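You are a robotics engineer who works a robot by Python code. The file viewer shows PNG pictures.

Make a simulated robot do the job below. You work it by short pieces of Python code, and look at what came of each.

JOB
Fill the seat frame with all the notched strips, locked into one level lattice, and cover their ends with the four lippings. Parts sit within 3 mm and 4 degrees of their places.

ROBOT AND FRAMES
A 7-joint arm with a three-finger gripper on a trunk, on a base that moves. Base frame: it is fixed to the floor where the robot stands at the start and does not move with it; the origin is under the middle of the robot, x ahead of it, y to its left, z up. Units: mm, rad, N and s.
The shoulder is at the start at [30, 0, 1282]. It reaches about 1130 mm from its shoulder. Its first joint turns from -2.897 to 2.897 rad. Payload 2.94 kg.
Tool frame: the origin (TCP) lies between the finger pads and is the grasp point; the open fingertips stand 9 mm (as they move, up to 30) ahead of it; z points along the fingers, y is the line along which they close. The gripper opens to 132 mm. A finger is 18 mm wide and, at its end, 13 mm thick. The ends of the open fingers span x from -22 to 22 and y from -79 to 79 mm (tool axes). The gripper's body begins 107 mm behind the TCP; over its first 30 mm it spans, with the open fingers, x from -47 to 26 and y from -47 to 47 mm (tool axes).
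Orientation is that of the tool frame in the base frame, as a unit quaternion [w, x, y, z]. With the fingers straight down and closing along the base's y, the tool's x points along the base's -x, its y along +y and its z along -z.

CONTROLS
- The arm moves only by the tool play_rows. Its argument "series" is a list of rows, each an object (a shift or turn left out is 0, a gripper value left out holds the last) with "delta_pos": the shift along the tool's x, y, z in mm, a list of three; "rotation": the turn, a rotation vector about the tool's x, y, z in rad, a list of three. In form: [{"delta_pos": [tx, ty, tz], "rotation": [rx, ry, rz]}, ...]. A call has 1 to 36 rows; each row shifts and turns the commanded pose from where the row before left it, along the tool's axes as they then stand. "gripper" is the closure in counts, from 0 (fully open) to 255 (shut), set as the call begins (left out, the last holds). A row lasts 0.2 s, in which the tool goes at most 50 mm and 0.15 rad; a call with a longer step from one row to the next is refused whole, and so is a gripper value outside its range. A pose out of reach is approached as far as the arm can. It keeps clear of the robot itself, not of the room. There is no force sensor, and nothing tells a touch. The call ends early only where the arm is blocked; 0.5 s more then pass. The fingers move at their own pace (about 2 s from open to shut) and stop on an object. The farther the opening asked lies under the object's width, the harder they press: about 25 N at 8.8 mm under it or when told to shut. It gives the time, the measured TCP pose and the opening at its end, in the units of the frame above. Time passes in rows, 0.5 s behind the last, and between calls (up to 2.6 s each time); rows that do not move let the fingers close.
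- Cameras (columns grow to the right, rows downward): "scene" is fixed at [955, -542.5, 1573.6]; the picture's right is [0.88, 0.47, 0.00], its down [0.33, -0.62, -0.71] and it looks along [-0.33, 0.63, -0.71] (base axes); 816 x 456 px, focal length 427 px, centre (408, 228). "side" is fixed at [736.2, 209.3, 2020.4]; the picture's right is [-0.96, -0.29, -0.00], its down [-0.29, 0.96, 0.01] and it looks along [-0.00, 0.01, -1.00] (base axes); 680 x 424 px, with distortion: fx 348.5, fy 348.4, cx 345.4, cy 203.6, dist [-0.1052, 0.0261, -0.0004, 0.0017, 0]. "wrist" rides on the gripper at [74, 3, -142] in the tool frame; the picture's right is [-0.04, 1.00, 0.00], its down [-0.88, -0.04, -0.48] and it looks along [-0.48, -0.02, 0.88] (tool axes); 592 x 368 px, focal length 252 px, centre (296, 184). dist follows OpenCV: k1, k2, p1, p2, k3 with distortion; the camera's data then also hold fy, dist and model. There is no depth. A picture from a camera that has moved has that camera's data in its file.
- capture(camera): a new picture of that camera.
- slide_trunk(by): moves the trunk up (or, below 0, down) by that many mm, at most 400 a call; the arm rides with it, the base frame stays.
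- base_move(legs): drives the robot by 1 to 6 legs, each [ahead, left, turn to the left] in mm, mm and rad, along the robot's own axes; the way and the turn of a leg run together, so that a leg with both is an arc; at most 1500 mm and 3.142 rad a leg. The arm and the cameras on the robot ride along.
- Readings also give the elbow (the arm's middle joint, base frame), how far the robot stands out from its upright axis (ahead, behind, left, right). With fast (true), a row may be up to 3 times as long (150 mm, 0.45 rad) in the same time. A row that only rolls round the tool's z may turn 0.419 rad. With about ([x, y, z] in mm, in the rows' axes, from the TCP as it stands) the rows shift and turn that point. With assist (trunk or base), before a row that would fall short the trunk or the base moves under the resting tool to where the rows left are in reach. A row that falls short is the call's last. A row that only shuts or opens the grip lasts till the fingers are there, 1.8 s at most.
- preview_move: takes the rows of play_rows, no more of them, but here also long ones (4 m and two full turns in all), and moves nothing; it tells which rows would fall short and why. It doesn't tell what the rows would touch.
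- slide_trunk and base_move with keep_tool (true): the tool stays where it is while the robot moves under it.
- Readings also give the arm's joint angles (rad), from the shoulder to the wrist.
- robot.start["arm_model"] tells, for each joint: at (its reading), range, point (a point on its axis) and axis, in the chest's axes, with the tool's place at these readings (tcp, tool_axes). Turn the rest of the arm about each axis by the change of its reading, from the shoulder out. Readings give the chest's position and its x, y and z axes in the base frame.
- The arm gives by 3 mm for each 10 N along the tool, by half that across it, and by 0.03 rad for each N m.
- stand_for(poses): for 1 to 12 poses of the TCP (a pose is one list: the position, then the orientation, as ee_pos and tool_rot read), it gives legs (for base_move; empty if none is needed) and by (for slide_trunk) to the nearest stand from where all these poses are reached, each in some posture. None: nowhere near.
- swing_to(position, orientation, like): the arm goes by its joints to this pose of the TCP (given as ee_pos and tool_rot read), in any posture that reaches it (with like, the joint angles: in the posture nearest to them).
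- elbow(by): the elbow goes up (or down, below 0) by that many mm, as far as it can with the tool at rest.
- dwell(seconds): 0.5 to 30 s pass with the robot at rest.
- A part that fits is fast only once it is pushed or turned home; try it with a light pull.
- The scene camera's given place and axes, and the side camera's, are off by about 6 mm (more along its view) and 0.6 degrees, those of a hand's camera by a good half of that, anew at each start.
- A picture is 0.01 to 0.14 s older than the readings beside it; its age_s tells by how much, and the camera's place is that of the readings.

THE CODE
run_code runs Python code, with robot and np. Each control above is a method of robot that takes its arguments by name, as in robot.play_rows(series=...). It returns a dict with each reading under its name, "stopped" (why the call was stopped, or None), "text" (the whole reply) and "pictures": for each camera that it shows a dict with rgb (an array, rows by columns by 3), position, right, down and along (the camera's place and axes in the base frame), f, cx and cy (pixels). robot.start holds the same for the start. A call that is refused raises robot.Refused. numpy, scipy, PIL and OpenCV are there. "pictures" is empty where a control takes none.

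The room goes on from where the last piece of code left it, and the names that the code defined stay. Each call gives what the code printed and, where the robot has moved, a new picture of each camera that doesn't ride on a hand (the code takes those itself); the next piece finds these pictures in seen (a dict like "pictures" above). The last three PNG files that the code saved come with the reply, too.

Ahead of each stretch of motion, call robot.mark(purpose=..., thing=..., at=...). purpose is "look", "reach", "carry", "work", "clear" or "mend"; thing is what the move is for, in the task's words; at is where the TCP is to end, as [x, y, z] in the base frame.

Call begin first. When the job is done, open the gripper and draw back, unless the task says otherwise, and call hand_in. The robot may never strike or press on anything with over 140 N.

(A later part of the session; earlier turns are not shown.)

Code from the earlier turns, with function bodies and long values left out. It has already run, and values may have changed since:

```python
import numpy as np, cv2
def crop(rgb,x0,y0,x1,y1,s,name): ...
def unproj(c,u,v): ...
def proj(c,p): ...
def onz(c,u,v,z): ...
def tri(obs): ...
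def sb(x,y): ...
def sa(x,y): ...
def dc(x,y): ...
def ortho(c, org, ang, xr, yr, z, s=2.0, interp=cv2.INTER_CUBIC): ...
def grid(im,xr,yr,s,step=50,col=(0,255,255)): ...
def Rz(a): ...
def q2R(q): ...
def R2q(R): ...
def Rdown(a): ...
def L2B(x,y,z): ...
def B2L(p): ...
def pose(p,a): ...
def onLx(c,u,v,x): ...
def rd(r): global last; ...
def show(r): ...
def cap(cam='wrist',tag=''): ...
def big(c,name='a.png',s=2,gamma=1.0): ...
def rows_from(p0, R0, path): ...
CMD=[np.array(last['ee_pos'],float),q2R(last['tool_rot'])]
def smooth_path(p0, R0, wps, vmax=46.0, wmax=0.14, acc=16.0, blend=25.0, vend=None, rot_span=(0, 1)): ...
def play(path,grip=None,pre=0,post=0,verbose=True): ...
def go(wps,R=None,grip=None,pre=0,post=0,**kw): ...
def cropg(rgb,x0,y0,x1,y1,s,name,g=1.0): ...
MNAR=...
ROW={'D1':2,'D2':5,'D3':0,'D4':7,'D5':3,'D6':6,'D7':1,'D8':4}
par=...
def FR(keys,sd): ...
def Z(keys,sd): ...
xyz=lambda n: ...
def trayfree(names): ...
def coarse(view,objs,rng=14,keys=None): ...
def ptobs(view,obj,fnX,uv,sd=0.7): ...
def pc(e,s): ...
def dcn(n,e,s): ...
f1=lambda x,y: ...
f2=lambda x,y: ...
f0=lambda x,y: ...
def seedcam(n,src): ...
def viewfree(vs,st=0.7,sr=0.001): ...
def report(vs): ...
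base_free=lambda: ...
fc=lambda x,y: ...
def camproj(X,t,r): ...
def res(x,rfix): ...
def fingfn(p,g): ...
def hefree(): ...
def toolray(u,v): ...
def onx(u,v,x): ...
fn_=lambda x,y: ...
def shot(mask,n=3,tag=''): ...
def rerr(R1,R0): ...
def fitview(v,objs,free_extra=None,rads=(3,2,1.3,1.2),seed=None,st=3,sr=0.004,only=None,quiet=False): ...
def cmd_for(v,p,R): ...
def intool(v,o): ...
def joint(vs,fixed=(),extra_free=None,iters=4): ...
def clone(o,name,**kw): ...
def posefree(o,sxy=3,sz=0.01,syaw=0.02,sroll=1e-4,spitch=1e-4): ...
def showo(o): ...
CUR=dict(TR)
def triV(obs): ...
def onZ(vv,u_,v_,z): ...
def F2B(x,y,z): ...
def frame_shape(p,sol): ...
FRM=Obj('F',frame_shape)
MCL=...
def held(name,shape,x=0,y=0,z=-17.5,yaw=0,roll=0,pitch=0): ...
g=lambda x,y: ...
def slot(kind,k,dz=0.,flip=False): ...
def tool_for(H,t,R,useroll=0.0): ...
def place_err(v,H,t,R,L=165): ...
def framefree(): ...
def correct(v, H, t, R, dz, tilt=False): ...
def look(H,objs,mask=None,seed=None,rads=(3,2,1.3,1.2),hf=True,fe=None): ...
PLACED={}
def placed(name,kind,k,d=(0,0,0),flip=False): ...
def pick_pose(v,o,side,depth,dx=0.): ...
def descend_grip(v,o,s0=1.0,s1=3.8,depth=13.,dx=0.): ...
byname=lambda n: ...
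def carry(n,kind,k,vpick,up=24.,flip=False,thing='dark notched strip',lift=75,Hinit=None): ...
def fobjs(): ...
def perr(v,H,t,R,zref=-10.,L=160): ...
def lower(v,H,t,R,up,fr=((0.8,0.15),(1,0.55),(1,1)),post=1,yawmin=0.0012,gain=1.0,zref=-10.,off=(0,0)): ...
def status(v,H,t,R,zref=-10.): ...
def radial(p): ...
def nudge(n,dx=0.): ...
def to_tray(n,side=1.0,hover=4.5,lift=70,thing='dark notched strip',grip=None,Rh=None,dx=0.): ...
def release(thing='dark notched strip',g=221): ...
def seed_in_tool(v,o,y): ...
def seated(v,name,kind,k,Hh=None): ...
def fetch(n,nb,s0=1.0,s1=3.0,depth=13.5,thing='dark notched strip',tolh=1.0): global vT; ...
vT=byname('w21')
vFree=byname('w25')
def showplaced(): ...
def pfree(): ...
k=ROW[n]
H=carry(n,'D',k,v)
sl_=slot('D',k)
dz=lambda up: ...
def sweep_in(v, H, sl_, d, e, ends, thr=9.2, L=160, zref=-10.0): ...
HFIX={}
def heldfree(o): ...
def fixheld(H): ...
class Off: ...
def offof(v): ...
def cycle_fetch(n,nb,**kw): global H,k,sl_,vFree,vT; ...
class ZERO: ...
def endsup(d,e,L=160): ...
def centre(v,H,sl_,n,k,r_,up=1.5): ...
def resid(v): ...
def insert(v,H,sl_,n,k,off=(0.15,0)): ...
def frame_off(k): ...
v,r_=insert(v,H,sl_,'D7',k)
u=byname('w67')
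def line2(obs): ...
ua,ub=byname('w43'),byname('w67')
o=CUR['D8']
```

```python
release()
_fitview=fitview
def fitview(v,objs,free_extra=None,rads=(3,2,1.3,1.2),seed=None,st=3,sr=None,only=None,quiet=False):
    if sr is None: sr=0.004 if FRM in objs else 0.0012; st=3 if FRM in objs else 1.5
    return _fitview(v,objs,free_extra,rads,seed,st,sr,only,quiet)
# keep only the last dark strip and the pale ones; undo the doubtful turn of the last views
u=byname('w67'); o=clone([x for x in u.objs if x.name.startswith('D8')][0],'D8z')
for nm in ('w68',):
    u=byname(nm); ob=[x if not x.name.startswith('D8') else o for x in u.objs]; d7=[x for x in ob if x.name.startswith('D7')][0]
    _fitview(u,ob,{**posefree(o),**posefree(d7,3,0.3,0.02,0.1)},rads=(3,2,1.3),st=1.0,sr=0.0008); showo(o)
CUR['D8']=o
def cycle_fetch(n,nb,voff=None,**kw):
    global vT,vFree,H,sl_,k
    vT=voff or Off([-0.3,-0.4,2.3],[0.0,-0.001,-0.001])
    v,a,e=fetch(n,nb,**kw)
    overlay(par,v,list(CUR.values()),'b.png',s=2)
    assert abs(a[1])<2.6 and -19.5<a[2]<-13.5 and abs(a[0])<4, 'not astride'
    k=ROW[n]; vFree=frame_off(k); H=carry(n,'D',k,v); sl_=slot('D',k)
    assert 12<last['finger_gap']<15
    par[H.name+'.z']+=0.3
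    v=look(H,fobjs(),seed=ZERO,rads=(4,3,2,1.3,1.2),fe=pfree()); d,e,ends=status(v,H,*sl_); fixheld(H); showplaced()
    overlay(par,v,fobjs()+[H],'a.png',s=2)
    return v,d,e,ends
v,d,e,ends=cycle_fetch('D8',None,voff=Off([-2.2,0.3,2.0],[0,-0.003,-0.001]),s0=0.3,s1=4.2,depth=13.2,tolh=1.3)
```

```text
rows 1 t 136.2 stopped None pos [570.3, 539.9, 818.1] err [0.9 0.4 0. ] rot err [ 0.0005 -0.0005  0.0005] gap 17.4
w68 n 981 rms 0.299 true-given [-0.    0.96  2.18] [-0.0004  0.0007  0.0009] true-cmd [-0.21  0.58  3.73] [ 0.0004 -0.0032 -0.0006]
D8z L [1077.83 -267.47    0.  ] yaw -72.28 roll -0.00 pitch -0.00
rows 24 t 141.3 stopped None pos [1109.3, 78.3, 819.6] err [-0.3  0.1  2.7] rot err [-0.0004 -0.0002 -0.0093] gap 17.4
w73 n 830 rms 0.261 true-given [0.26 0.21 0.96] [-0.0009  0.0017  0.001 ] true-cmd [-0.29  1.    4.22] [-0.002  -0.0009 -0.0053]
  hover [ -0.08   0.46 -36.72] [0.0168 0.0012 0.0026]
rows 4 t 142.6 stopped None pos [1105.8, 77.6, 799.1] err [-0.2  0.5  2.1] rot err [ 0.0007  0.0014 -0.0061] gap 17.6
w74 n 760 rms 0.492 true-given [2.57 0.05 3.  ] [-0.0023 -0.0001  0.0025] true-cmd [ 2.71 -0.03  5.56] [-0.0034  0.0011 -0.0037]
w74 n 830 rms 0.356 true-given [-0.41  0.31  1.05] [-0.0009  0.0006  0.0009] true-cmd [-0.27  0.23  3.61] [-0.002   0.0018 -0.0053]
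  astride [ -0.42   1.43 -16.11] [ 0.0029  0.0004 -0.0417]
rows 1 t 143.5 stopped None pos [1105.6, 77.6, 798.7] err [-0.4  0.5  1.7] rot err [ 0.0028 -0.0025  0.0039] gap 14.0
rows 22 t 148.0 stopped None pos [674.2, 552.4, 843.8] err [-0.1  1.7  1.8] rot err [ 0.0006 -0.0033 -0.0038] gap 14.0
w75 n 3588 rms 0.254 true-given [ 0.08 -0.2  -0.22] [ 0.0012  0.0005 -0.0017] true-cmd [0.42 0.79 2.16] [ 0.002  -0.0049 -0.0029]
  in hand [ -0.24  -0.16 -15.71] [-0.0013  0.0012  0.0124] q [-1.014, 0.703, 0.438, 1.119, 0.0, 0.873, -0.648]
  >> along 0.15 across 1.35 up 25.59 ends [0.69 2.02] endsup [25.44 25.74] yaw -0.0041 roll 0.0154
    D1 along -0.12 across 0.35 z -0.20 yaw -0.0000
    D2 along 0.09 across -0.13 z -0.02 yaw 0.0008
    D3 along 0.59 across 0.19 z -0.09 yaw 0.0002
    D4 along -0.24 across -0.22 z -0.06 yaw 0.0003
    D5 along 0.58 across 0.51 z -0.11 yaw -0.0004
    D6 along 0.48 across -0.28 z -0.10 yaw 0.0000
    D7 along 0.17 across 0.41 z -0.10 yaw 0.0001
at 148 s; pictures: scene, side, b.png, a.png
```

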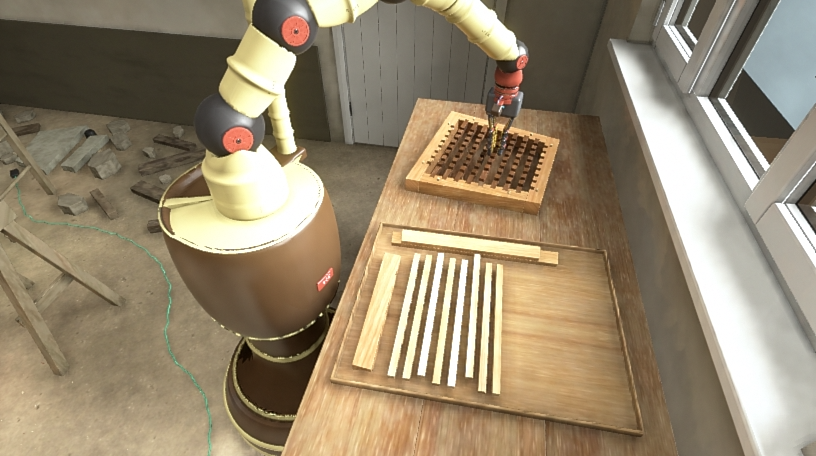

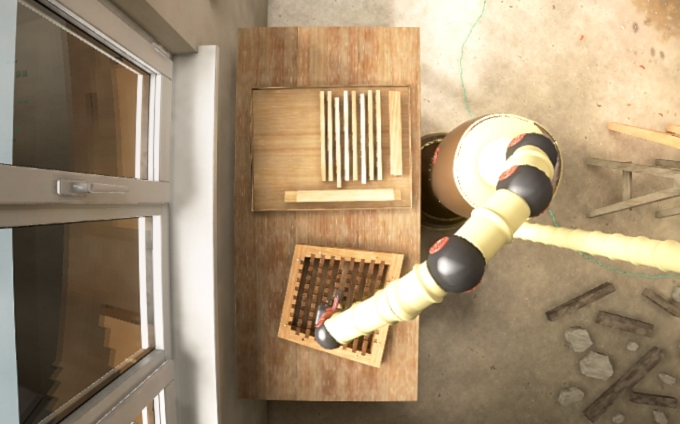

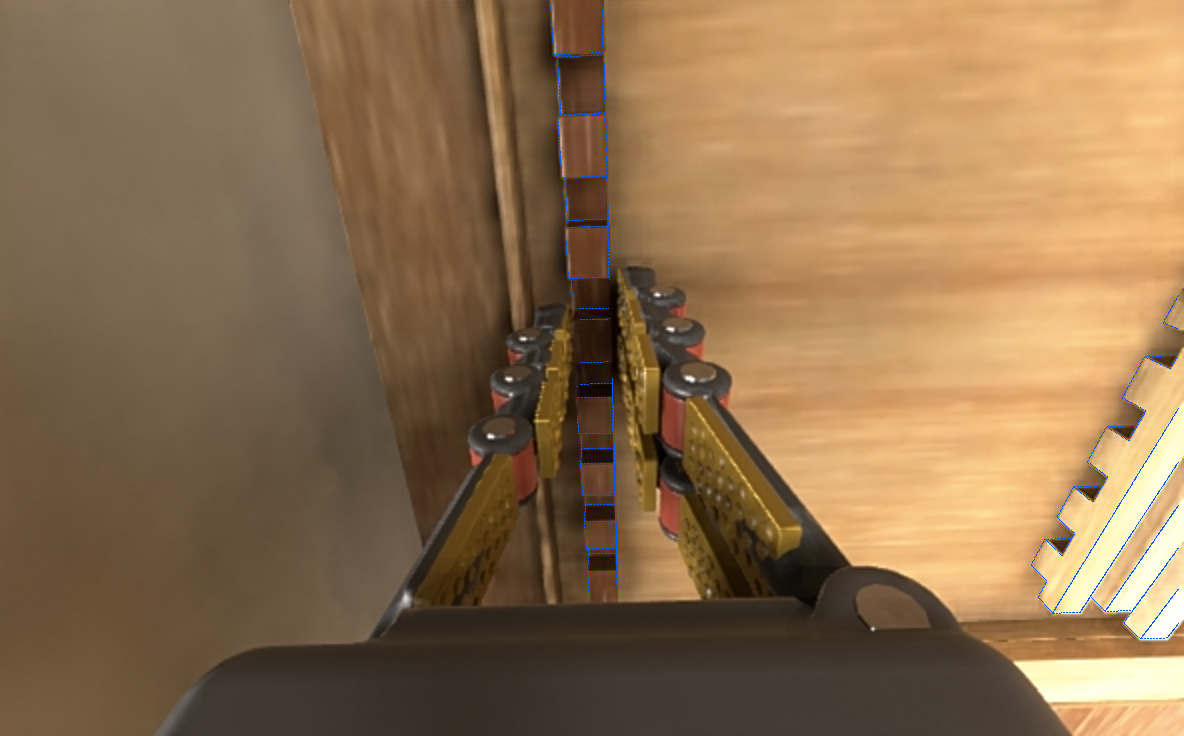

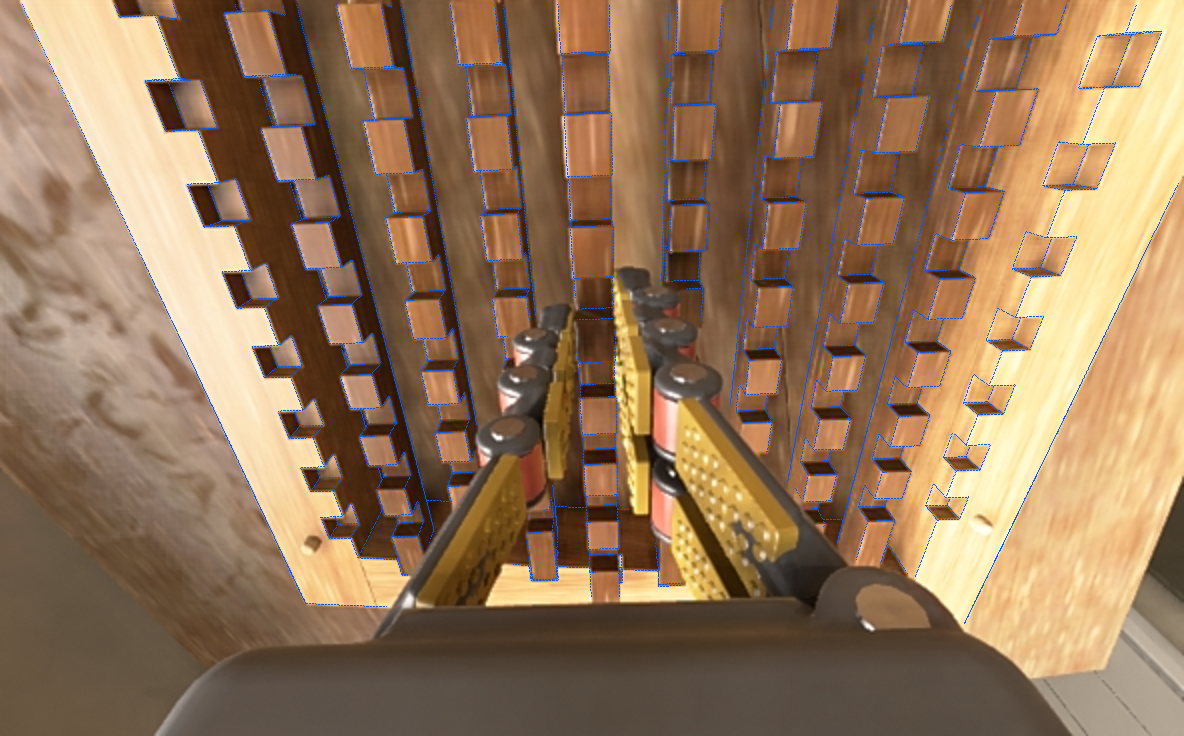

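```python
v,r_=insert(v,H,sl_,'D8',k,off=(0.2,0.05))
```

```text
rows 4 t 149.1 stopped None pos [672.1, 551.5, 830.2] err [-1.3  1.   1. ] rot err [ 0.0007 -0.0033 -0.008 ] gap 14.0
w76 n 3846 rms 0.251 true-given [-0.61 -0.12 -0.2 ] [ 0.0008  0.001  -0.0017] true-cmd [-0.06  0.28  1.25] [ 0.0014 -0.0046 -0.0068]
  in hand [ -0.24  -0.16 -15.7 ] [-0.0017  0.0014  0.0103] q [-1.016, 0.717, 0.445, 1.117, 0.0, 0.855, -0.646]
  >> along 0.67 across -0.12 up 11.90 ends [-0.81  0.58] endsup [11.81 11.99] yaw -0.0043 roll 0.0130
rows 5 t 150.1 stopped None pos [673.1, 551.4, 825.4] err [-0.3  0.6  0.8] rot err [-0.0022 -0.0034 -0.0038] gap 14.0
w77 n 3897 rms 0.263 true-given [-0.71 -0.46 -1.07] [-0.0007  0.0008  0.0008] true-cmd [0.39 0.97 2.6 ] [-0.0039 -0.0045 -0.0026]
  in hand [ -0.24  -0.17 -15.7 ] [-0.0018  0.0003  0.0111] q [-1.018, 0.73, 0.443, 1.108, -0.005, 0.859, -0.649]
  >> along -0.12 across 0.48 up 8.65 ends [ 1.14 -0.18] endsup [9.58 7.71] yaw 0.0041 roll 0.0132
  sweep [ True False] [-2.04  0.09]
rows 6 t 151.4 stopped None pos [672.1, 551.6, 823.3] err [-0.8  0.9  0.9] rot err [ 0.0018  0.001  -0.0056] gap 14.0
w78 n 3925 rms 0.261 true-given [-0.5   0.43 -0.2 ] [-0.002   0.0007 -0.0004] true-cmd [-0.    0.42  1.5 ] [ 0.0004 -0.0004 -0.0057]
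  in hand [ -0.25  -0.15 -15.7 ] [-0.0013 -0.0009  0.0128] q [-1.016, 0.73, 0.447, 1.112, 0.003, 0.85, -0.649]
  >> along 0.35 across -0.60 up 5.35 ends [-1.19 -0.01] endsup [5.73 4.97] yaw -0.0037 roll 0.0113
rows 4 t 152.5 stopped None pos [673.0, 551.9, 817.6] err [-0.4  1.   1.3] rot err [ 0.0045  0.004  -0.0056] gap 14.0
w79 n 3993 rms 0.258 true-given [-0.35 -0.2   0.95] [ 0.0004 -0.0008 -0.0008] true-cmd [0.25 1.04 2.12] [ 0.0029 -0.0001 -0.0056]
  in hand [ -0.24  -0.15 -15.7 ] [-0.0014  0.0007  0.0131] q [-1.014, 0.738, 0.447, 1.105, 0.007, 0.845, -0.653]
  >> along -0.43 across 0.22 up -0.18 ends [-0.36  0.81] endsup [-0.45  0.09] yaw -0.0037 roll 0.0115
  seated D8 along -0.41 across 0.56 yaw 0.0003
at 152 s; pictures: scene, side
```

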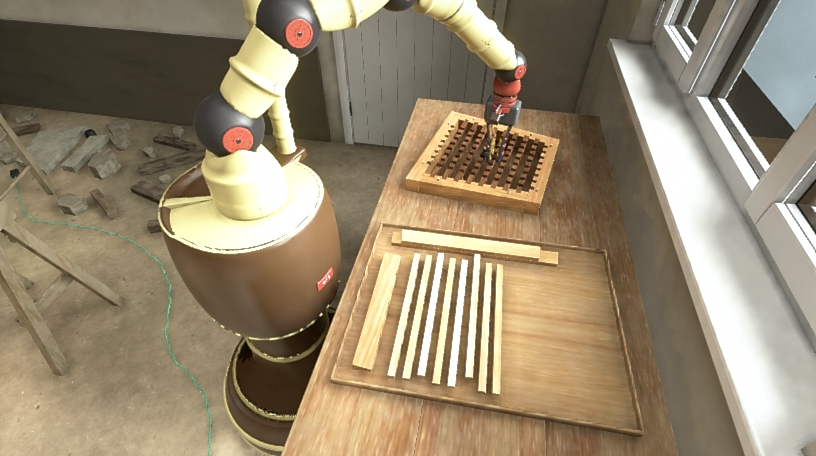

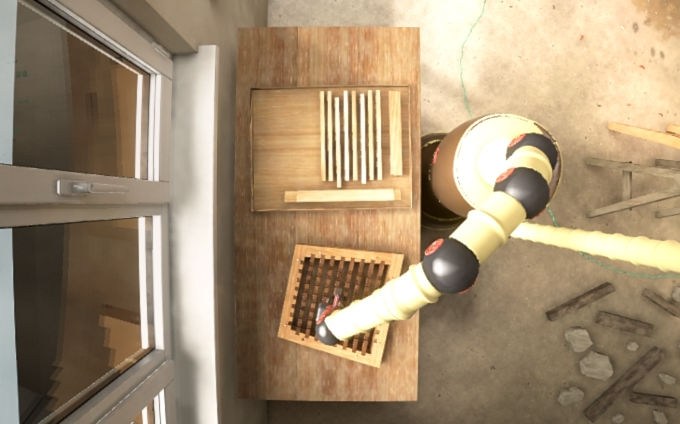

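```python
t_,Rs=sl_; p0,R0=CMD[0].copy(),CMD[1].copy()
play([(p0+Rs@[0.15,-0.1,1.8],R0),(p0+Rs@[0.25,-0.15,1.4],R0)],post=1)
PLACED.pop('D8'); v=look(H,fobjs(),rads=(2,1.3,1.2)); d,e,ends=status(v,H,*sl_); r_=seated(v,'D8','D',k,H)
```

```text
rows 3 t 153.1 stopped None pos [673.0, 552.1, 818.1] err [-0.2  1.5  0.4] rot err [ 0.0017  0.0038 -0.0056] gap 14.0
w80 n 3983 rms 0.251 true-given [-0.39 -0.3  -0.83] [-0.0003 -0.0012 -0.0005] true-cmd [0.35 1.51 1.23] [ 0.0008  0.0004 -0.0059]
  in hand [ -0.24  -0.15 -15.71] [-0.0012  0.0007  0.0129] q [-1.014, 0.74, 0.447, 1.105, 0.005, 0.848, -0.651]
  >> along -0.59 across 0.21 up 0.33 ends [-0.4   0.81] endsup [0.37 0.29] yaw -0.0038 roll 0.0106
  seated D8 along -0.81 across 0.57 yaw 0.0005
at 153 s; pictures: scene, side
```

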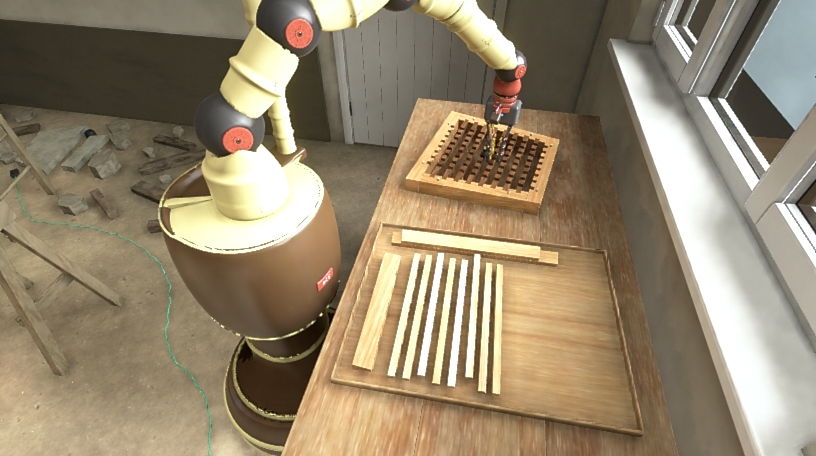

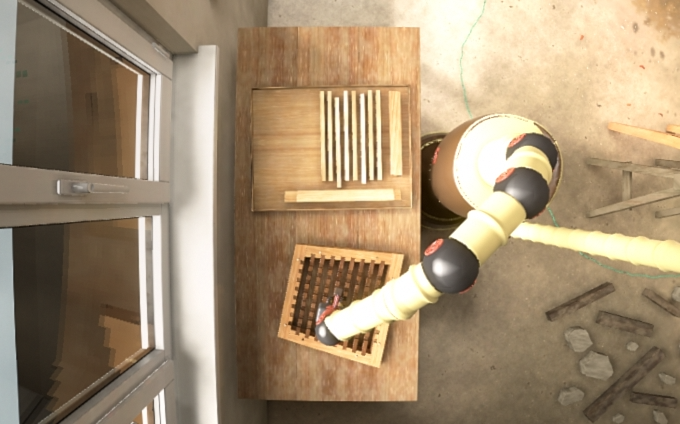

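```python
p0,R0=CMD[0].copy(),CMD[1].copy()
play([(p0+Rs@[0.3,-0.2,0.2],R0)],post=2)
PLACED.pop('D8'); v=look(H,fobjs(),rads=(2,1.3,1.2)); d,e,ends=status(v,H,*sl_); r_=seated(v,'D8','D',k,H)
```

```text
rows 3 t 153.8 stopped None pos [672.8, 551.4, 818.0] err [-0.3  1.1  0.1] rot err [ 0.0018  0.001  -0.0071] gap 14.0
w81 n 3695 rms 0.330 true-given [0.76 0.56 0.98] [ 0.0006 -0.0007 -0.0009] true-cmd [0.35 1.2  0.84] [ 0.0032 -0.0007 -0.0069]
  in hand [ -0.24  -0.15 -15.7 ] [-0.0013  0.0008  0.0139] q [-1.014, 0.737, 0.449, 1.108, 0.003, 0.843, -0.649]
  >> along -0.04 across 0.02 up 0.15 ends [-0.77  0.81] endsup [-0.18  0.48] yaw -0.0049 roll 0.0130
  seated D8 along -0.19 across 0.39 yaw -0.0003
at 154 s; pictures: scene, side
```

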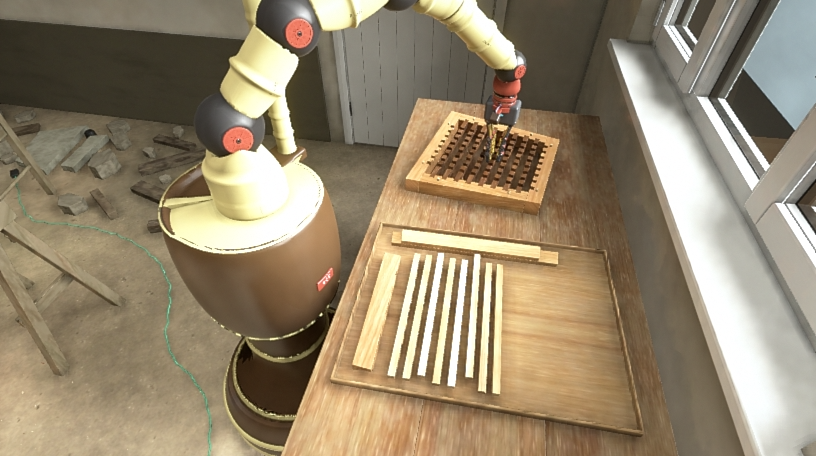

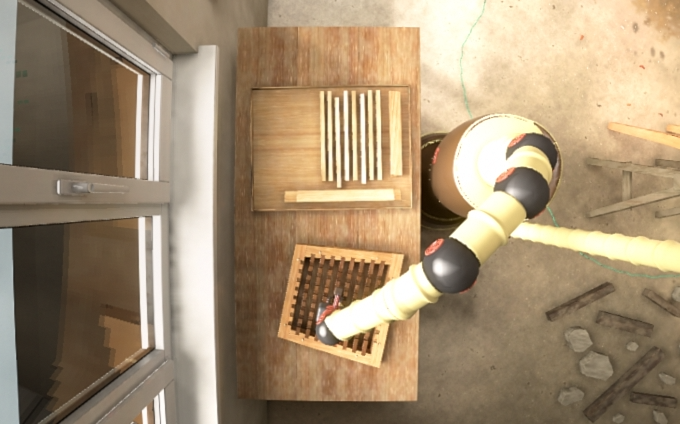

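```python
release()
DX=-20.
def allpale():
    f={}
    for m in list(CUR): f.update(posefree(nudge(m),0.5,0.01,0.002))
    return f
vT=Off([0.3,0.5,1.8],[0.0,-0.002,-0.001])
to_tray('P8',side=-0.9,thing='pale notched strip',dx=DX)
v=look(None,list(CUR.values()),MNAR,seed=ZERO,rads=(4,3,2))
fitview(v,list(CUR.values()),allpale(),rads=(2,1.3,1.2)); resid(v)
a,e=intool(v,CUR['P8']); print('  hover',a.round(2),e.round(4))
for o in CUR.values(): showo(o)
overlay(par,v,list(CUR.values()),'a.png')
```

```text
rows 1 t 154.8 stopped None pos [672.7, 550.9, 818.4] err [-0.4  0.6  0.5] rot err [0.0004 0.0024 0.    ] gap 17.1
rows 21 t 159.1 stopped None pos [876.1, 25.5, 817.5] err [-2.5  1.6  0.4] rot err [-0.     -0.002  -0.0048] gap 17.1
w82 n 2755 rms 0.161 true-given [ 0.17 -0.05  1.17] [ 0.002  -0.004  -0.0018] true-cmd [-2.75  0.28  2.52] [ 0.001  -0.0061 -0.0044]
w82 n 2741 rms 0.155 true-given [ 0.17 -0.07  1.24] [ 0.0022 -0.0043 -0.0019] true-cmd [-2.74  0.27  2.59] [ 0.0012 -0.0064 -0.0045]
w82 [('P1', 399, 0.15), ('P2', 423, 0.1), ('P3', 457, 0.15), ('P4', 447, 0.13), ('P5', 357, 0.19), ('P6', 213, 0.22), ('P7', 115, 0.48), ('P8a', 330, 0.23)]
  hover [ 20.71   1.97 -35.3 ] [ 0.0035  0.0003 -0.0046]
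P1_83 L [ 642.6  -269.49    0.  ] yaw -71.74 roll 0.00 pitch 0.00
P2_83 L [ 671.49 -269.33    0.  ] yaw -71.72 roll 0.00 pitch 0.00
P3_83 L [ 699.11 -257.92    0.  ] yaw -71.77 roll 0.00 pitch 0.00
P4_83 L [ 729.36 -269.09    0.  ] yaw -71.73 roll 0.00 pitch 0.00
P5_83 L [ 758.29 -268.91    0.  ] yaw -71.74 roll 0.00 pitch 0.00
P6_83 L [ 788.73 -245.16    0.  ] yaw -71.18 roll 0.00 pitch 0.00
P7_83 L [ 816.25 -268.65    0.  ] yaw -71.76 roll 0.00 pitch 0.00
P8_83 L [ 842.66 -268.33    0.  ] yaw -71.71 roll -0.00 pitch 0.00
at 159 s; pictures: scene, side, a.png
```

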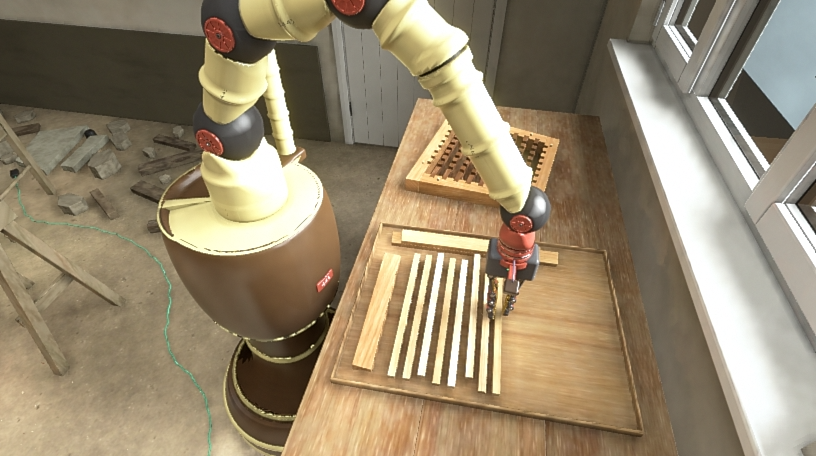

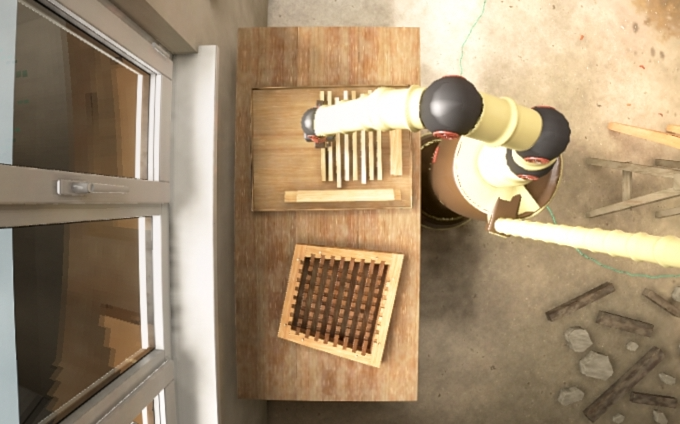

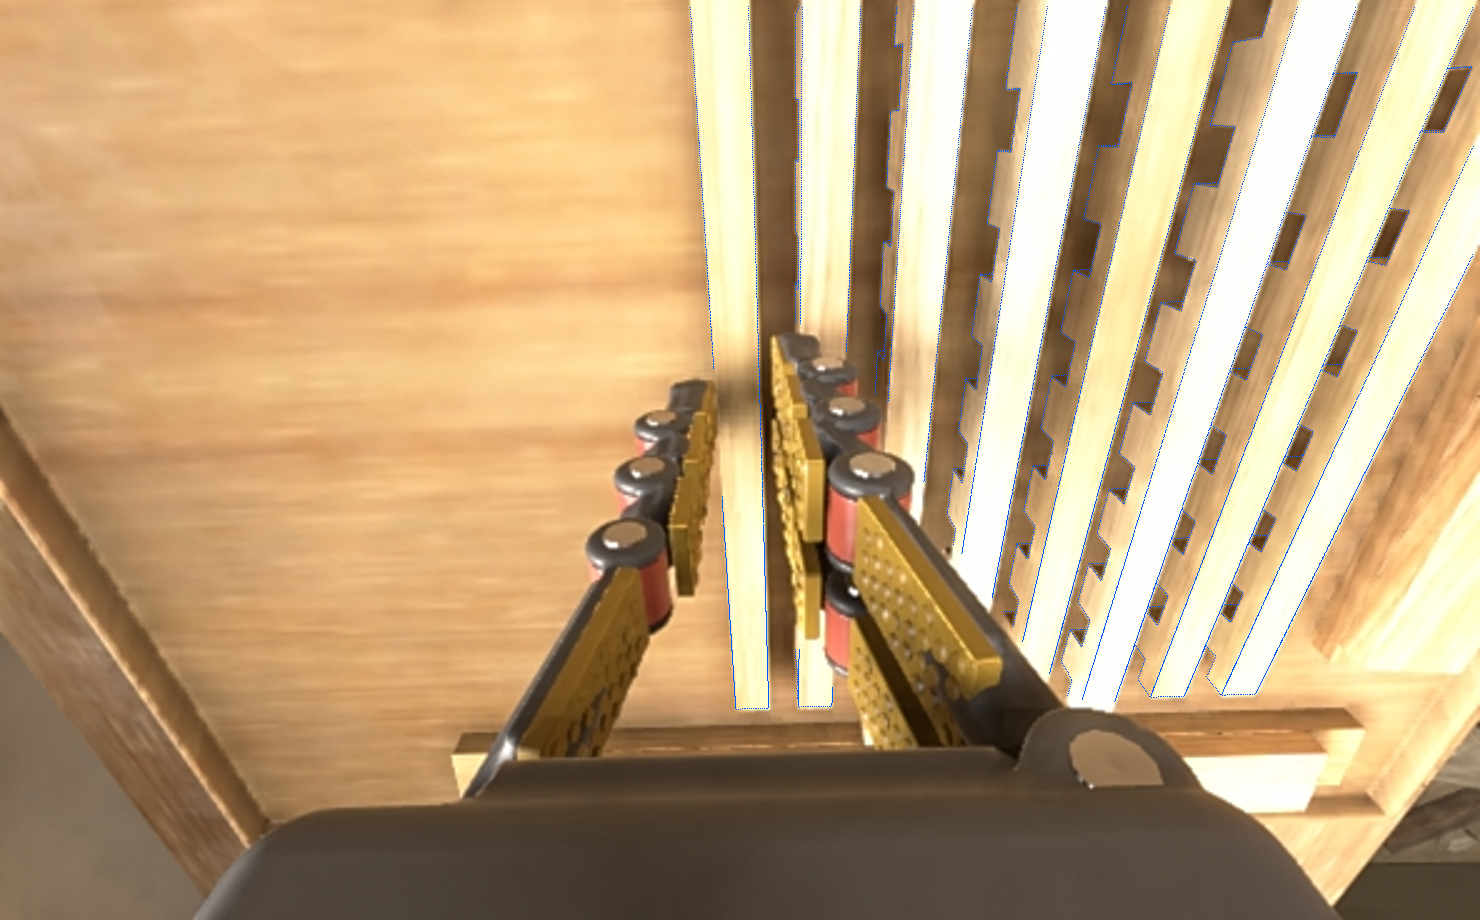

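```python
def pale_grip(v,n,nb,s0=-0.7,s1=-2.0,depth=6.2,tolh=1.0):
    a,e=intool(v,CUR[n])
    if abs(a[1]-s0)>tolh or a[2]>-31:
        p_,R_=pick_pose(v,CUR[n],s0+0.25*(a[1]-s0),-2.3,DX)
        play([(CMD[0]+(p_-CMD[0])*np.array([a_,a_,b]),R_) for a_,b in ((0.7,0.4),(1,1))],post=1)
        v=look(None,list(CUR.values()),MNAR,rads=(3,2,1.3,1.2)); a,e=intool(v,CUR[n]); print('  hover2',a.round(2),e.round(4))
    pa,R_=pick_pose(v,CUR[n],s0,0.0,DX); pb,_=pick_pose(v,CUR[n],(s0+s1)/2,3.5,DX); pd,_=pick_pose(v,CUR[n],s1,depth,DX)
    R_=R_ if abs(rerr(R_,CMD[1])[2])>0.004 else CMD[1]
    play([(pa,R_),(pb,R_),(pd,R_)])
    v=look(None,list(CUR.values()),MNAR,rads=(4,3,2)); a,e=intool(v,CUR[n]); nudge(n)
    if abs(a[1])>1.6: seed_in_tool(v,CUR[n],1.6*np.sign(a[1]))
    fe=posefree(CUR[n],3,0.01,0.02,0.001)
    if nb: fe.update(posefree(nudge(nb),2,0.01,0.01))
    fitview(v,list(CUR.values()),fe,rads=(3,2,1.3,1.2)); a,e=intool(v,CUR[n]); print('  astride',a.round(2),e.round(4))
    return v,a,e
def pale_close(v,n,thing='pale notched strip'):
    play([],grip=255,pre=1)
    assert 12<last['finger_gap']<15
    vp=v; v=shot(MCL); seedcam(v.name,vp.name); others=[o for m,o in CUR.items() if m!=n]
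    nudge(n); seed_in_tool(v,CUR[n],-0.2)
    o=CUR[n]; fe=posefree(o,1.0,0.01,0.02,0.001)
    fitview(v,list(CUR.values()),fe,rads=(3,2,1.3,1.2)); a,e=intool(v,o); print('  gripped',a.round(2),e.round(4))
    H=held('H'+n,pale_shape,a[0],a[1],a[2],e[0],0.01,e[1]); fixheld(H)
    return v,H
v,a,e=pale_grip(v,'P8','P7')
overlay(par,v,list(CUR.values()),'a.png',s=2)
if -25.3<a[2]<-23 and abs(a[1])<2.5:
    v,H=pale_close(v,'P8'); overlay(par,v,list(CUR.values()),'b.png',s=5,roi=(200,100,400,320))
```

```text
rows 3 t 159.9 stopped None pos [878.2, 24.4, 816.2] err [-2.6  0.5  2.1] rot err [-0.0016 -0.0008 -0.0082] gap 17.1
w83 n 2750 rms 0.161 true-given [ 0.71 -1.34  1.49] [ 0.0028 -0.003  -0.0018] true-cmd [-2.14  0.41  3.74] [ 0.0009 -0.0064 -0.008 ]
  hover2 [ 19.94  -0.72 -33.46] [ 0.0035  0.0005 -0.0045]
rows 3 t 161.0 stopped None pos [881.1, 25.1, 805.3] err [-1.   0.7  0.9] rot err [-0.0009  0.0036 -0.0026] gap 17.1
w84 n 2545 rms 0.165 true-given [-0.    0.16  0.88] [ 0.0005 -0.0026 -0.0011] true-cmd [-1.66 -0.03  2.22] [-0.0014 -0.0046  0.0017]
w84 n 2537 rms 0.154 true-given [0.02 0.1  0.92] [ 0.0009 -0.0027 -0.0014] true-cmd [-1.64 -0.09  2.26] [-0.0009 -0.0047  0.0014]
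  astride [ 18.86  -1.31 -22.35] [-0.0235  0.0017 -0.0023]
at 161 s; pictures: scene, side, a.png
```

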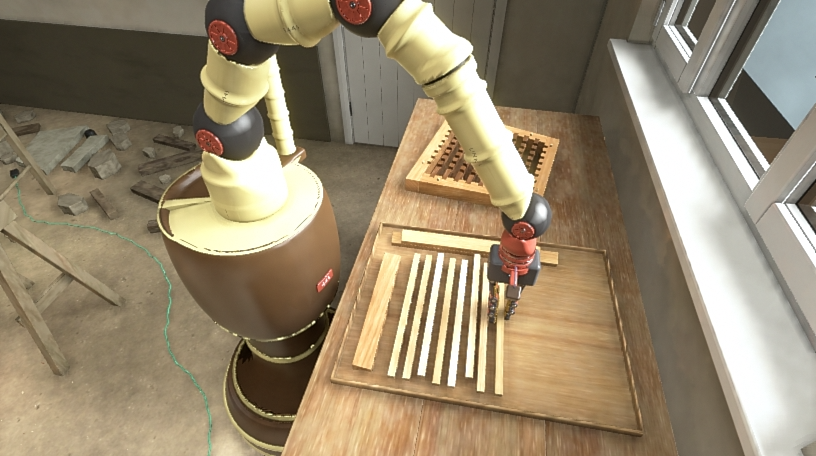

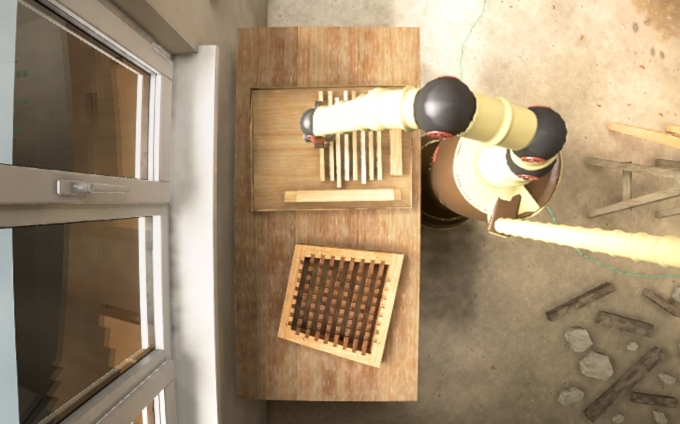

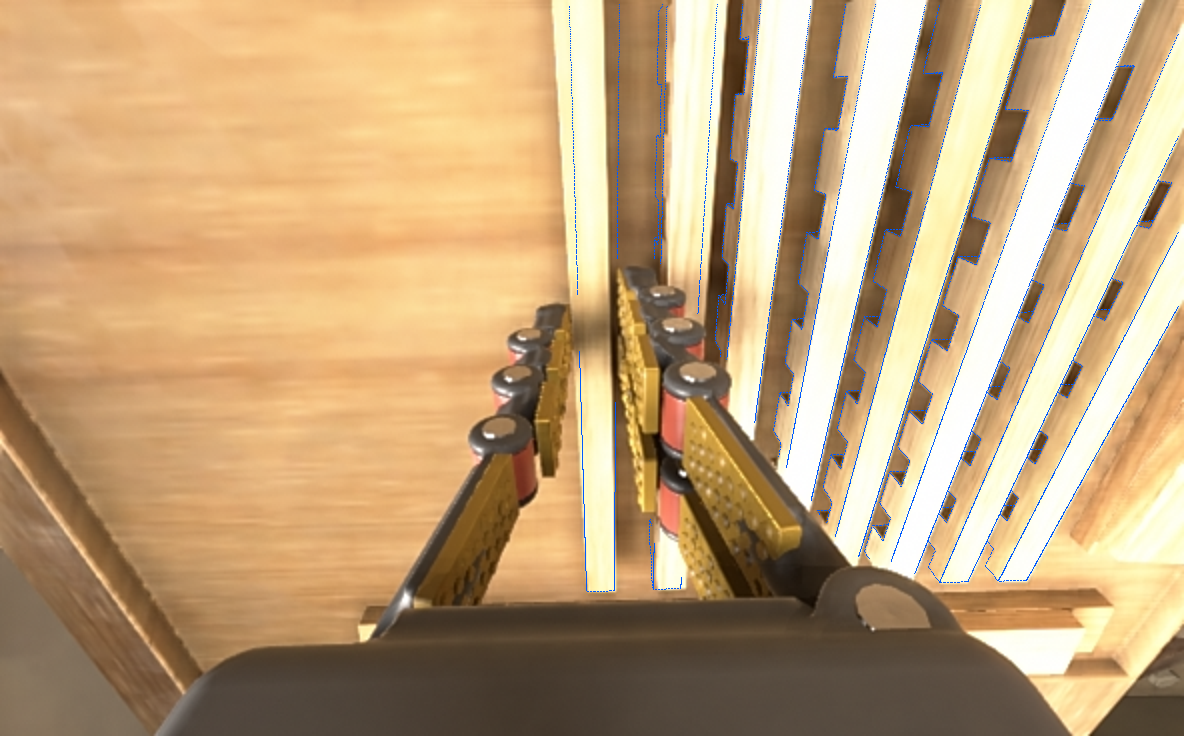

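```python
def coarse_pale(v,o,rng=6,step=0.4):
    p=Dflt(par); t,R=o.pose(p,v); g=cv2.GaussianBlur(v.img.mean(2),(0,0),0.7); H_,W_=g.shape
    xs=np.linspace(-155,155,80); best=(-1e9,0,0); w=par['pw']/2
    for y1 in np.arange(-rng,rng+.01,step):
        for y2 in np.arange(-rng,rng+.01,step):
            if abs(y1-y2)>6: continue
            yc=y1+(y2-y1)*(xs+155)/310; sc=0
            for s in (1,-1):
                val=[]
                for dy in (-0.9,0.9):
                    uv=v.proj(p,np.stack([xs,yc+s*(w+dy),0*xs],1)@R.T+t); val.append(uv)
                q=np.round(val[1]).astype(int); ok=(q[:,0]>1)&(q[:,0]<W_-2)&(q[:,1]>1)&(q[:,1]<H_-2); ok[ok]&=~v.mask[q[ok,1],q[ok,0]]
                a,b=[ndi.map_coordinates(g,[u[ok,1],u[ok,0]],order=1) for u in val]; sc+=(a-b).sum()
            if sc>best[0]: best=(sc,y1,y2)
    _,y1,y2=best; d=R@[0,(y1+y2)/2,0]; par[o.name+'.x']+=d[0]; par[o.name+'.y']+=d[1]; par[o.name+'.yaw']+=(y2-y1)/310
    return best
def refit_pale(v,names,rads=(2,1.3,1.2)):
    fe={}
    for m in names:
        if m is None: continue
        o=nudge(m); coarse_pale(v,o,rng=5,step=0.6); fe.update(posefree(o,1.0,0.01,0.01))
    fitview(v,list(CUR.values()),fe,rads=rads)
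refit_pale(v,['P8','P7']); print(intool(v,CUR['P8'])); showo(CUR['P8']); showo(CUR['P7'])
def pale_close(v,n,nb=None):
    play([],grip=255,pre=1)
    assert 12<last['finger_gap']<15
    vp=v; v=shot(MCL); fitview(v,list(CUR.values()),seed=vp,rads=(3,2),quiet=True)
    refit_pale(v,[n,nb]); a,e=intool(v,CUR[n]); print('  gripped',a.round(2),e.round(4))
    H=held('H'+n,pale_shape,a[0],a[1],a[2],e[0],0.01,e[1]); fixheld(H)
    return v,H
play([(CMD[0]+[0,0,1.6],CMD[1])])
v,H=pale_close(v,'P8','P7'); overlay(par,v,list(CUR.values()),'b.png',s=5,roi=(200,20,400,320))
```

```text
w84 n 2786 rms 0.153 true-given [0.01 0.12 0.92] [ 0.0009 -0.0028 -0.0013] true-cmd [-1.64 -0.07  2.26] [-0.001  -0.0048  0.0014]
(array([ 18.87648813,   1.66799562, -22.35898101]), array([-0.0017455 ,  0.00180474, -0.00232705]))
P8_85 L [ 846.82 -267.83    0.  ] yaw -71.47 roll -0.00 pitch 0.00
P7_85 L [ 812.46 -268.69    0.  ] yaw -71.26 roll -0.00 pitch 0.00
rows 1 t 162.0 stopped None pos [881.4, 25.2, 806.5] err [-0.7  0.8  0.5] rot err [-0.0028 -0.0025  0.0018] gap 17.1
rows 1 t 162.9 stopped None pos [881.8, 24.7, 806.7] err [-0.3  0.3  0.7] rot err [-0.0032  0.0003  0.0018] gap 14.2
w85 n 2841 rms 0.133 true-given [0.85 0.3  1.04] [ 0.0001 -0.0016 -0.001 ] true-cmd [-0.41 -0.29  2.62] [-0.0011 -0.0041  0.0014]
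  gripped [ 17.95   0.23 -24.31] [-0.0003  0.0017 -0.0016]
at 163 s; pictures: scene, side, b.png
```

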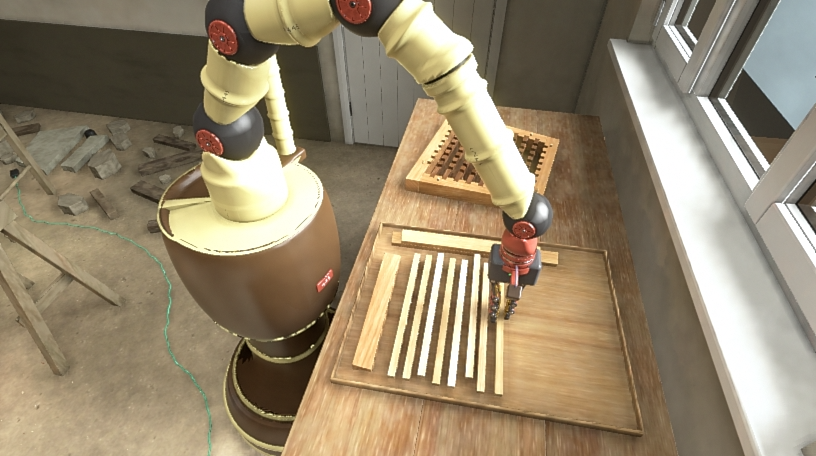

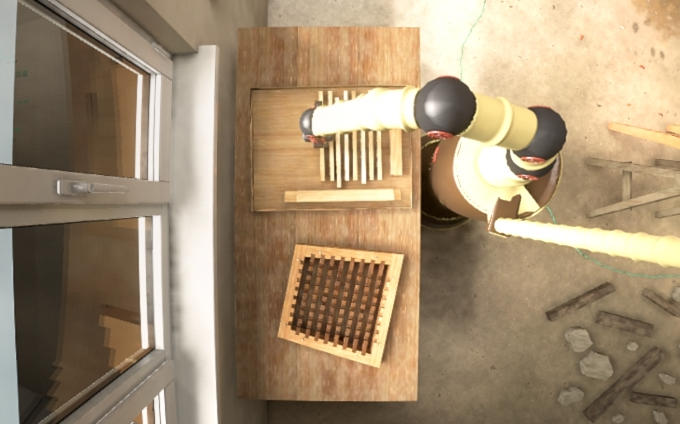

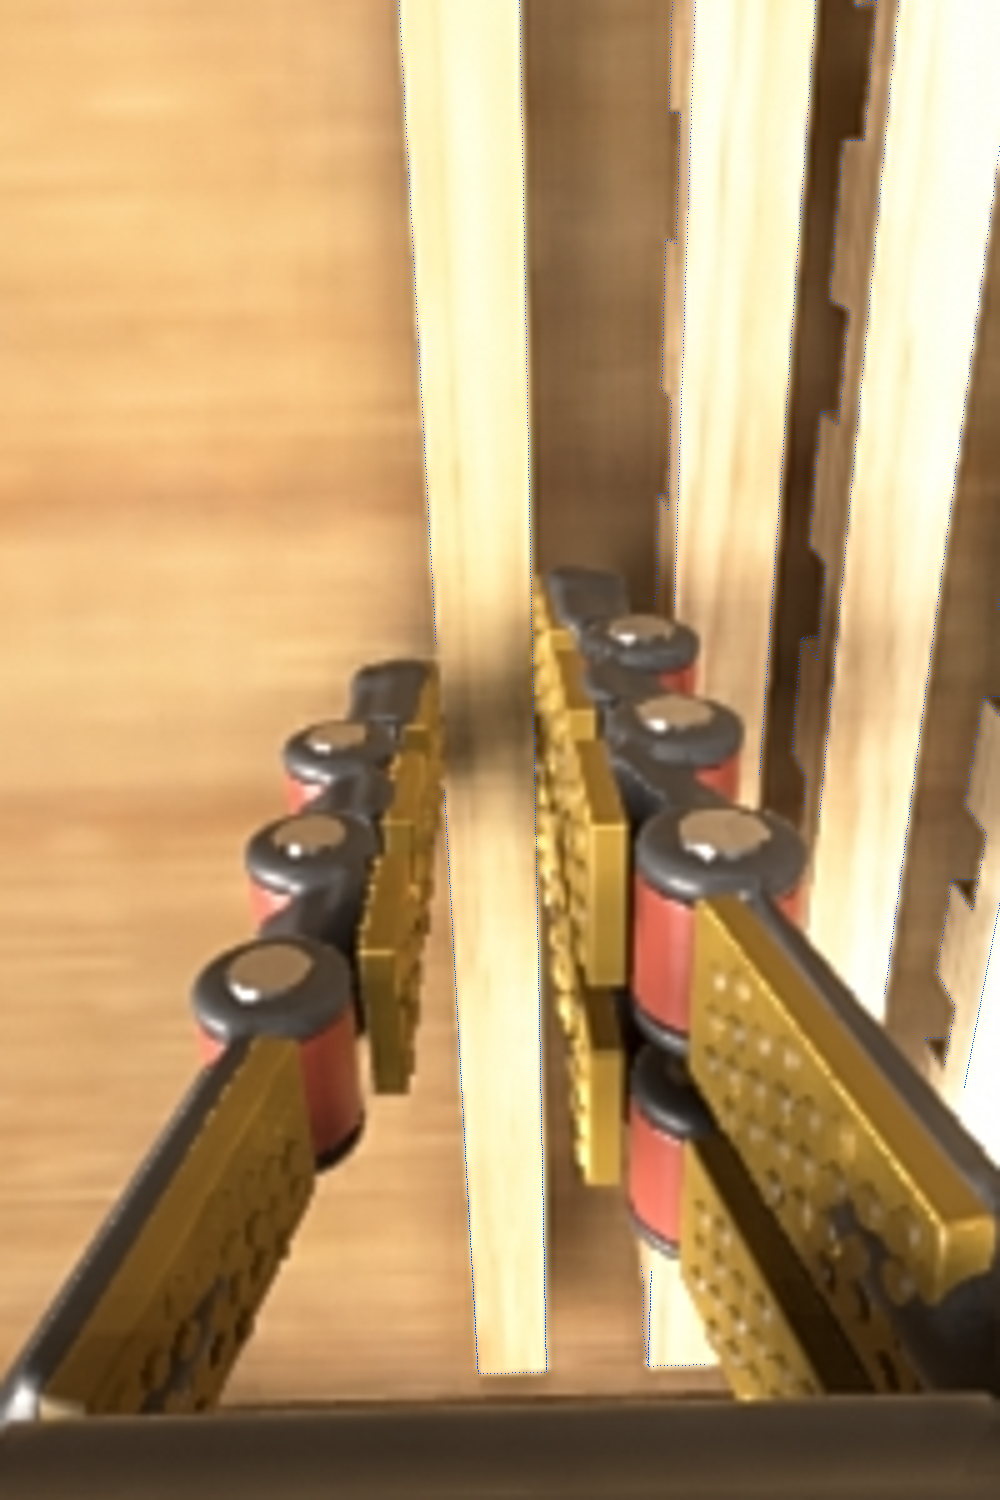

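```python
CUR.pop('P8'); kp=4; sl_=slot('P',kp)
robot.mark(purpose='carry',thing='pale notched strip',at=[float(x) for x in tool_for(H,*slot('P',kp,6))[0]])
go([CMD[0]+[0,0,75]],acc=14)
b0=np.array(last['robot x, y, heading']); e0=np.array(last['ee_pos']); print(b0)
r=rd(robot.base_move(legs=[[-66,189,0]])); print(r['text'])
c=robot.capture(camera='wrist')['pictures']['wrist']; u=View('tmp',c,'wrist')
CMD[0]=(u.pt0+np.array(r['ee_pos']))/2; CMD[1]=orth(u.Rt0+q2R(r['tool_rot']))
p_,R_=tool_for(H,*slot('P',kp,30))
print(robot.preview_move(series=rows_from(CMD[0],CMD[1],[(p_+[0,0,25],R_),(p_,R_)]))['text'])
```

```text
rows 4 t 164.1 stopped None pos [882.5, 24.7, 881.0] err [ 0.4  0.3 -0. ] rot err [-0.0032  0.0003  0.0018] gap 14.2
[ 2.678e+02 -6.090e+01  1.000e-03]
t: 166.2
ee_pos: [814.8, 212.8, 883.6]
tool_rot: [0.002, 0.813, -0.582, 0.0]
finger_gap: 14.2
joint angles: [-0.14, 0.346, 0.574, 1.496, -0.003, 0.724, -1.749]
elbow: [506.7, 168.4, 1433.3]
trunk travel left (down, up): [-186.0, 354.0]
robot x, y, heading: [202.3, 127.0, 0.01]
stands out: [671.0, 297.0, 277.0, 270.0]
chest position: [207.8, 127.2, 1121.3]
chest axes: [[0.9999, 0.0088, -0.005], [-0.0088, 1.0, -0.002], [0.005, 0.0021, 1.0]]
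every row is in reach
at 166 s; pictures: scene, side
```

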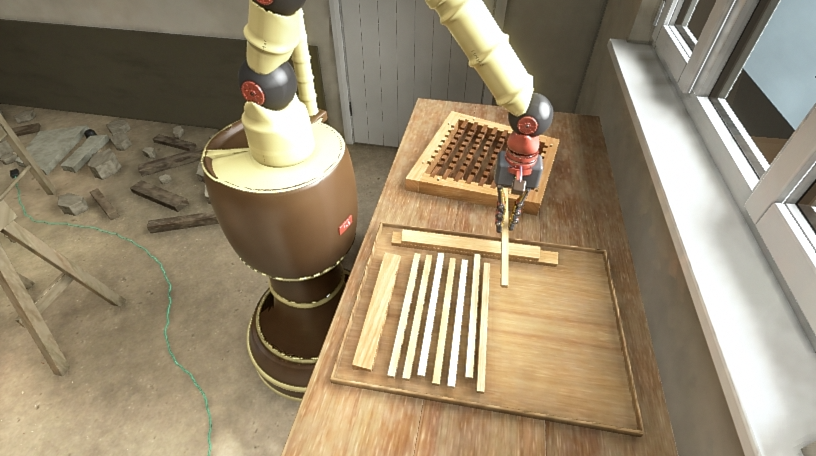

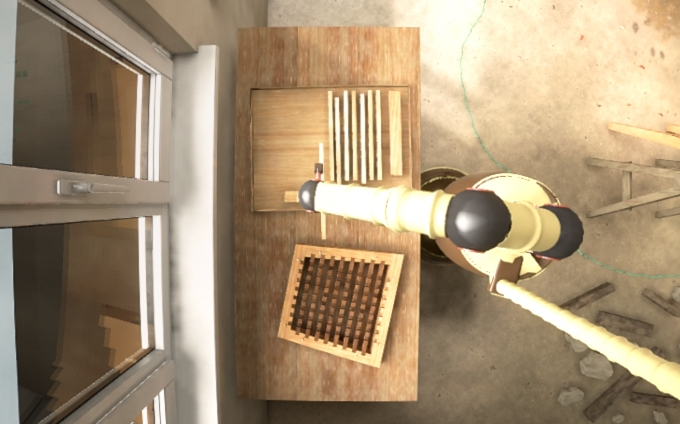

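```python
def heldfree(o):
    n=o.name
    if n[1]=='P':
        x0,z0,p0_=HFIX[n]
        return {n+'.x':(x0,0.05),n+'.z':(z0,0.05),n+'.y':(0.2,0.3),n+'.yaw':(-0.0005,0.002),n+'.roll':(0.0,0.0005),n+'.pitch':(p0_,0.02)}
    return posefree(o,2,2,0.02,0.05,0.02)
par[H.name+'.roll']=0.
go([np.r_[p_[:2],CMD[0][2]],p_],R_,post=2,blend=25,acc=14,vend=7,rot_span=(0.0,0.85))
v=look(H,fobjs(),seed=ZERO,rads=(4,3,2,1.3,1.2)); d,e,ends=status(v,H,*sl_); resid(v)
overlay(par,v,fobjs()+[H],'a.png')
```

```text
rows 18 t 169.9 stopped None pos [634.3, 562.7, 856.5] err [-2.2 -1.2 -0.7] rot err [ 0.0016  0.0058 -0.0028] gap 14.2
w86 n 3526 rms 0.287 true-given [-0.67 -1.3  -0.19] [ 0.0012  0.001  -0.0006] true-cmd [-0.13 -1.5   0.15] [ 0.0061  0.0058 -0.0047]
  in hand [ 17.95   0.16 -24.31] [ 0.0008 -0.0002  0.    ] q [-0.815, 0.387, 0.588, 1.473, 0.009, 0.688, -2.419]
  >> along -0.43 across -1.41 up 30.06 ends [-1.99 -0.83] endsup [29.54 30.58] yaw -0.0036 roll 0.0067
w86 [('F', 800, 0.19), ('inD1', 315, 0.28), ('inD2', 607, 0.35), ('inD3', 210, 0.35), ('inD5', 450, 0.32), ('inD6', 205, 0.38), ('inD7', 264, 0.28), ('inD8', 397, 0.45), ('HP8', 278, 0.24)]
at 170 s; pictures: scene, side, a.png
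```

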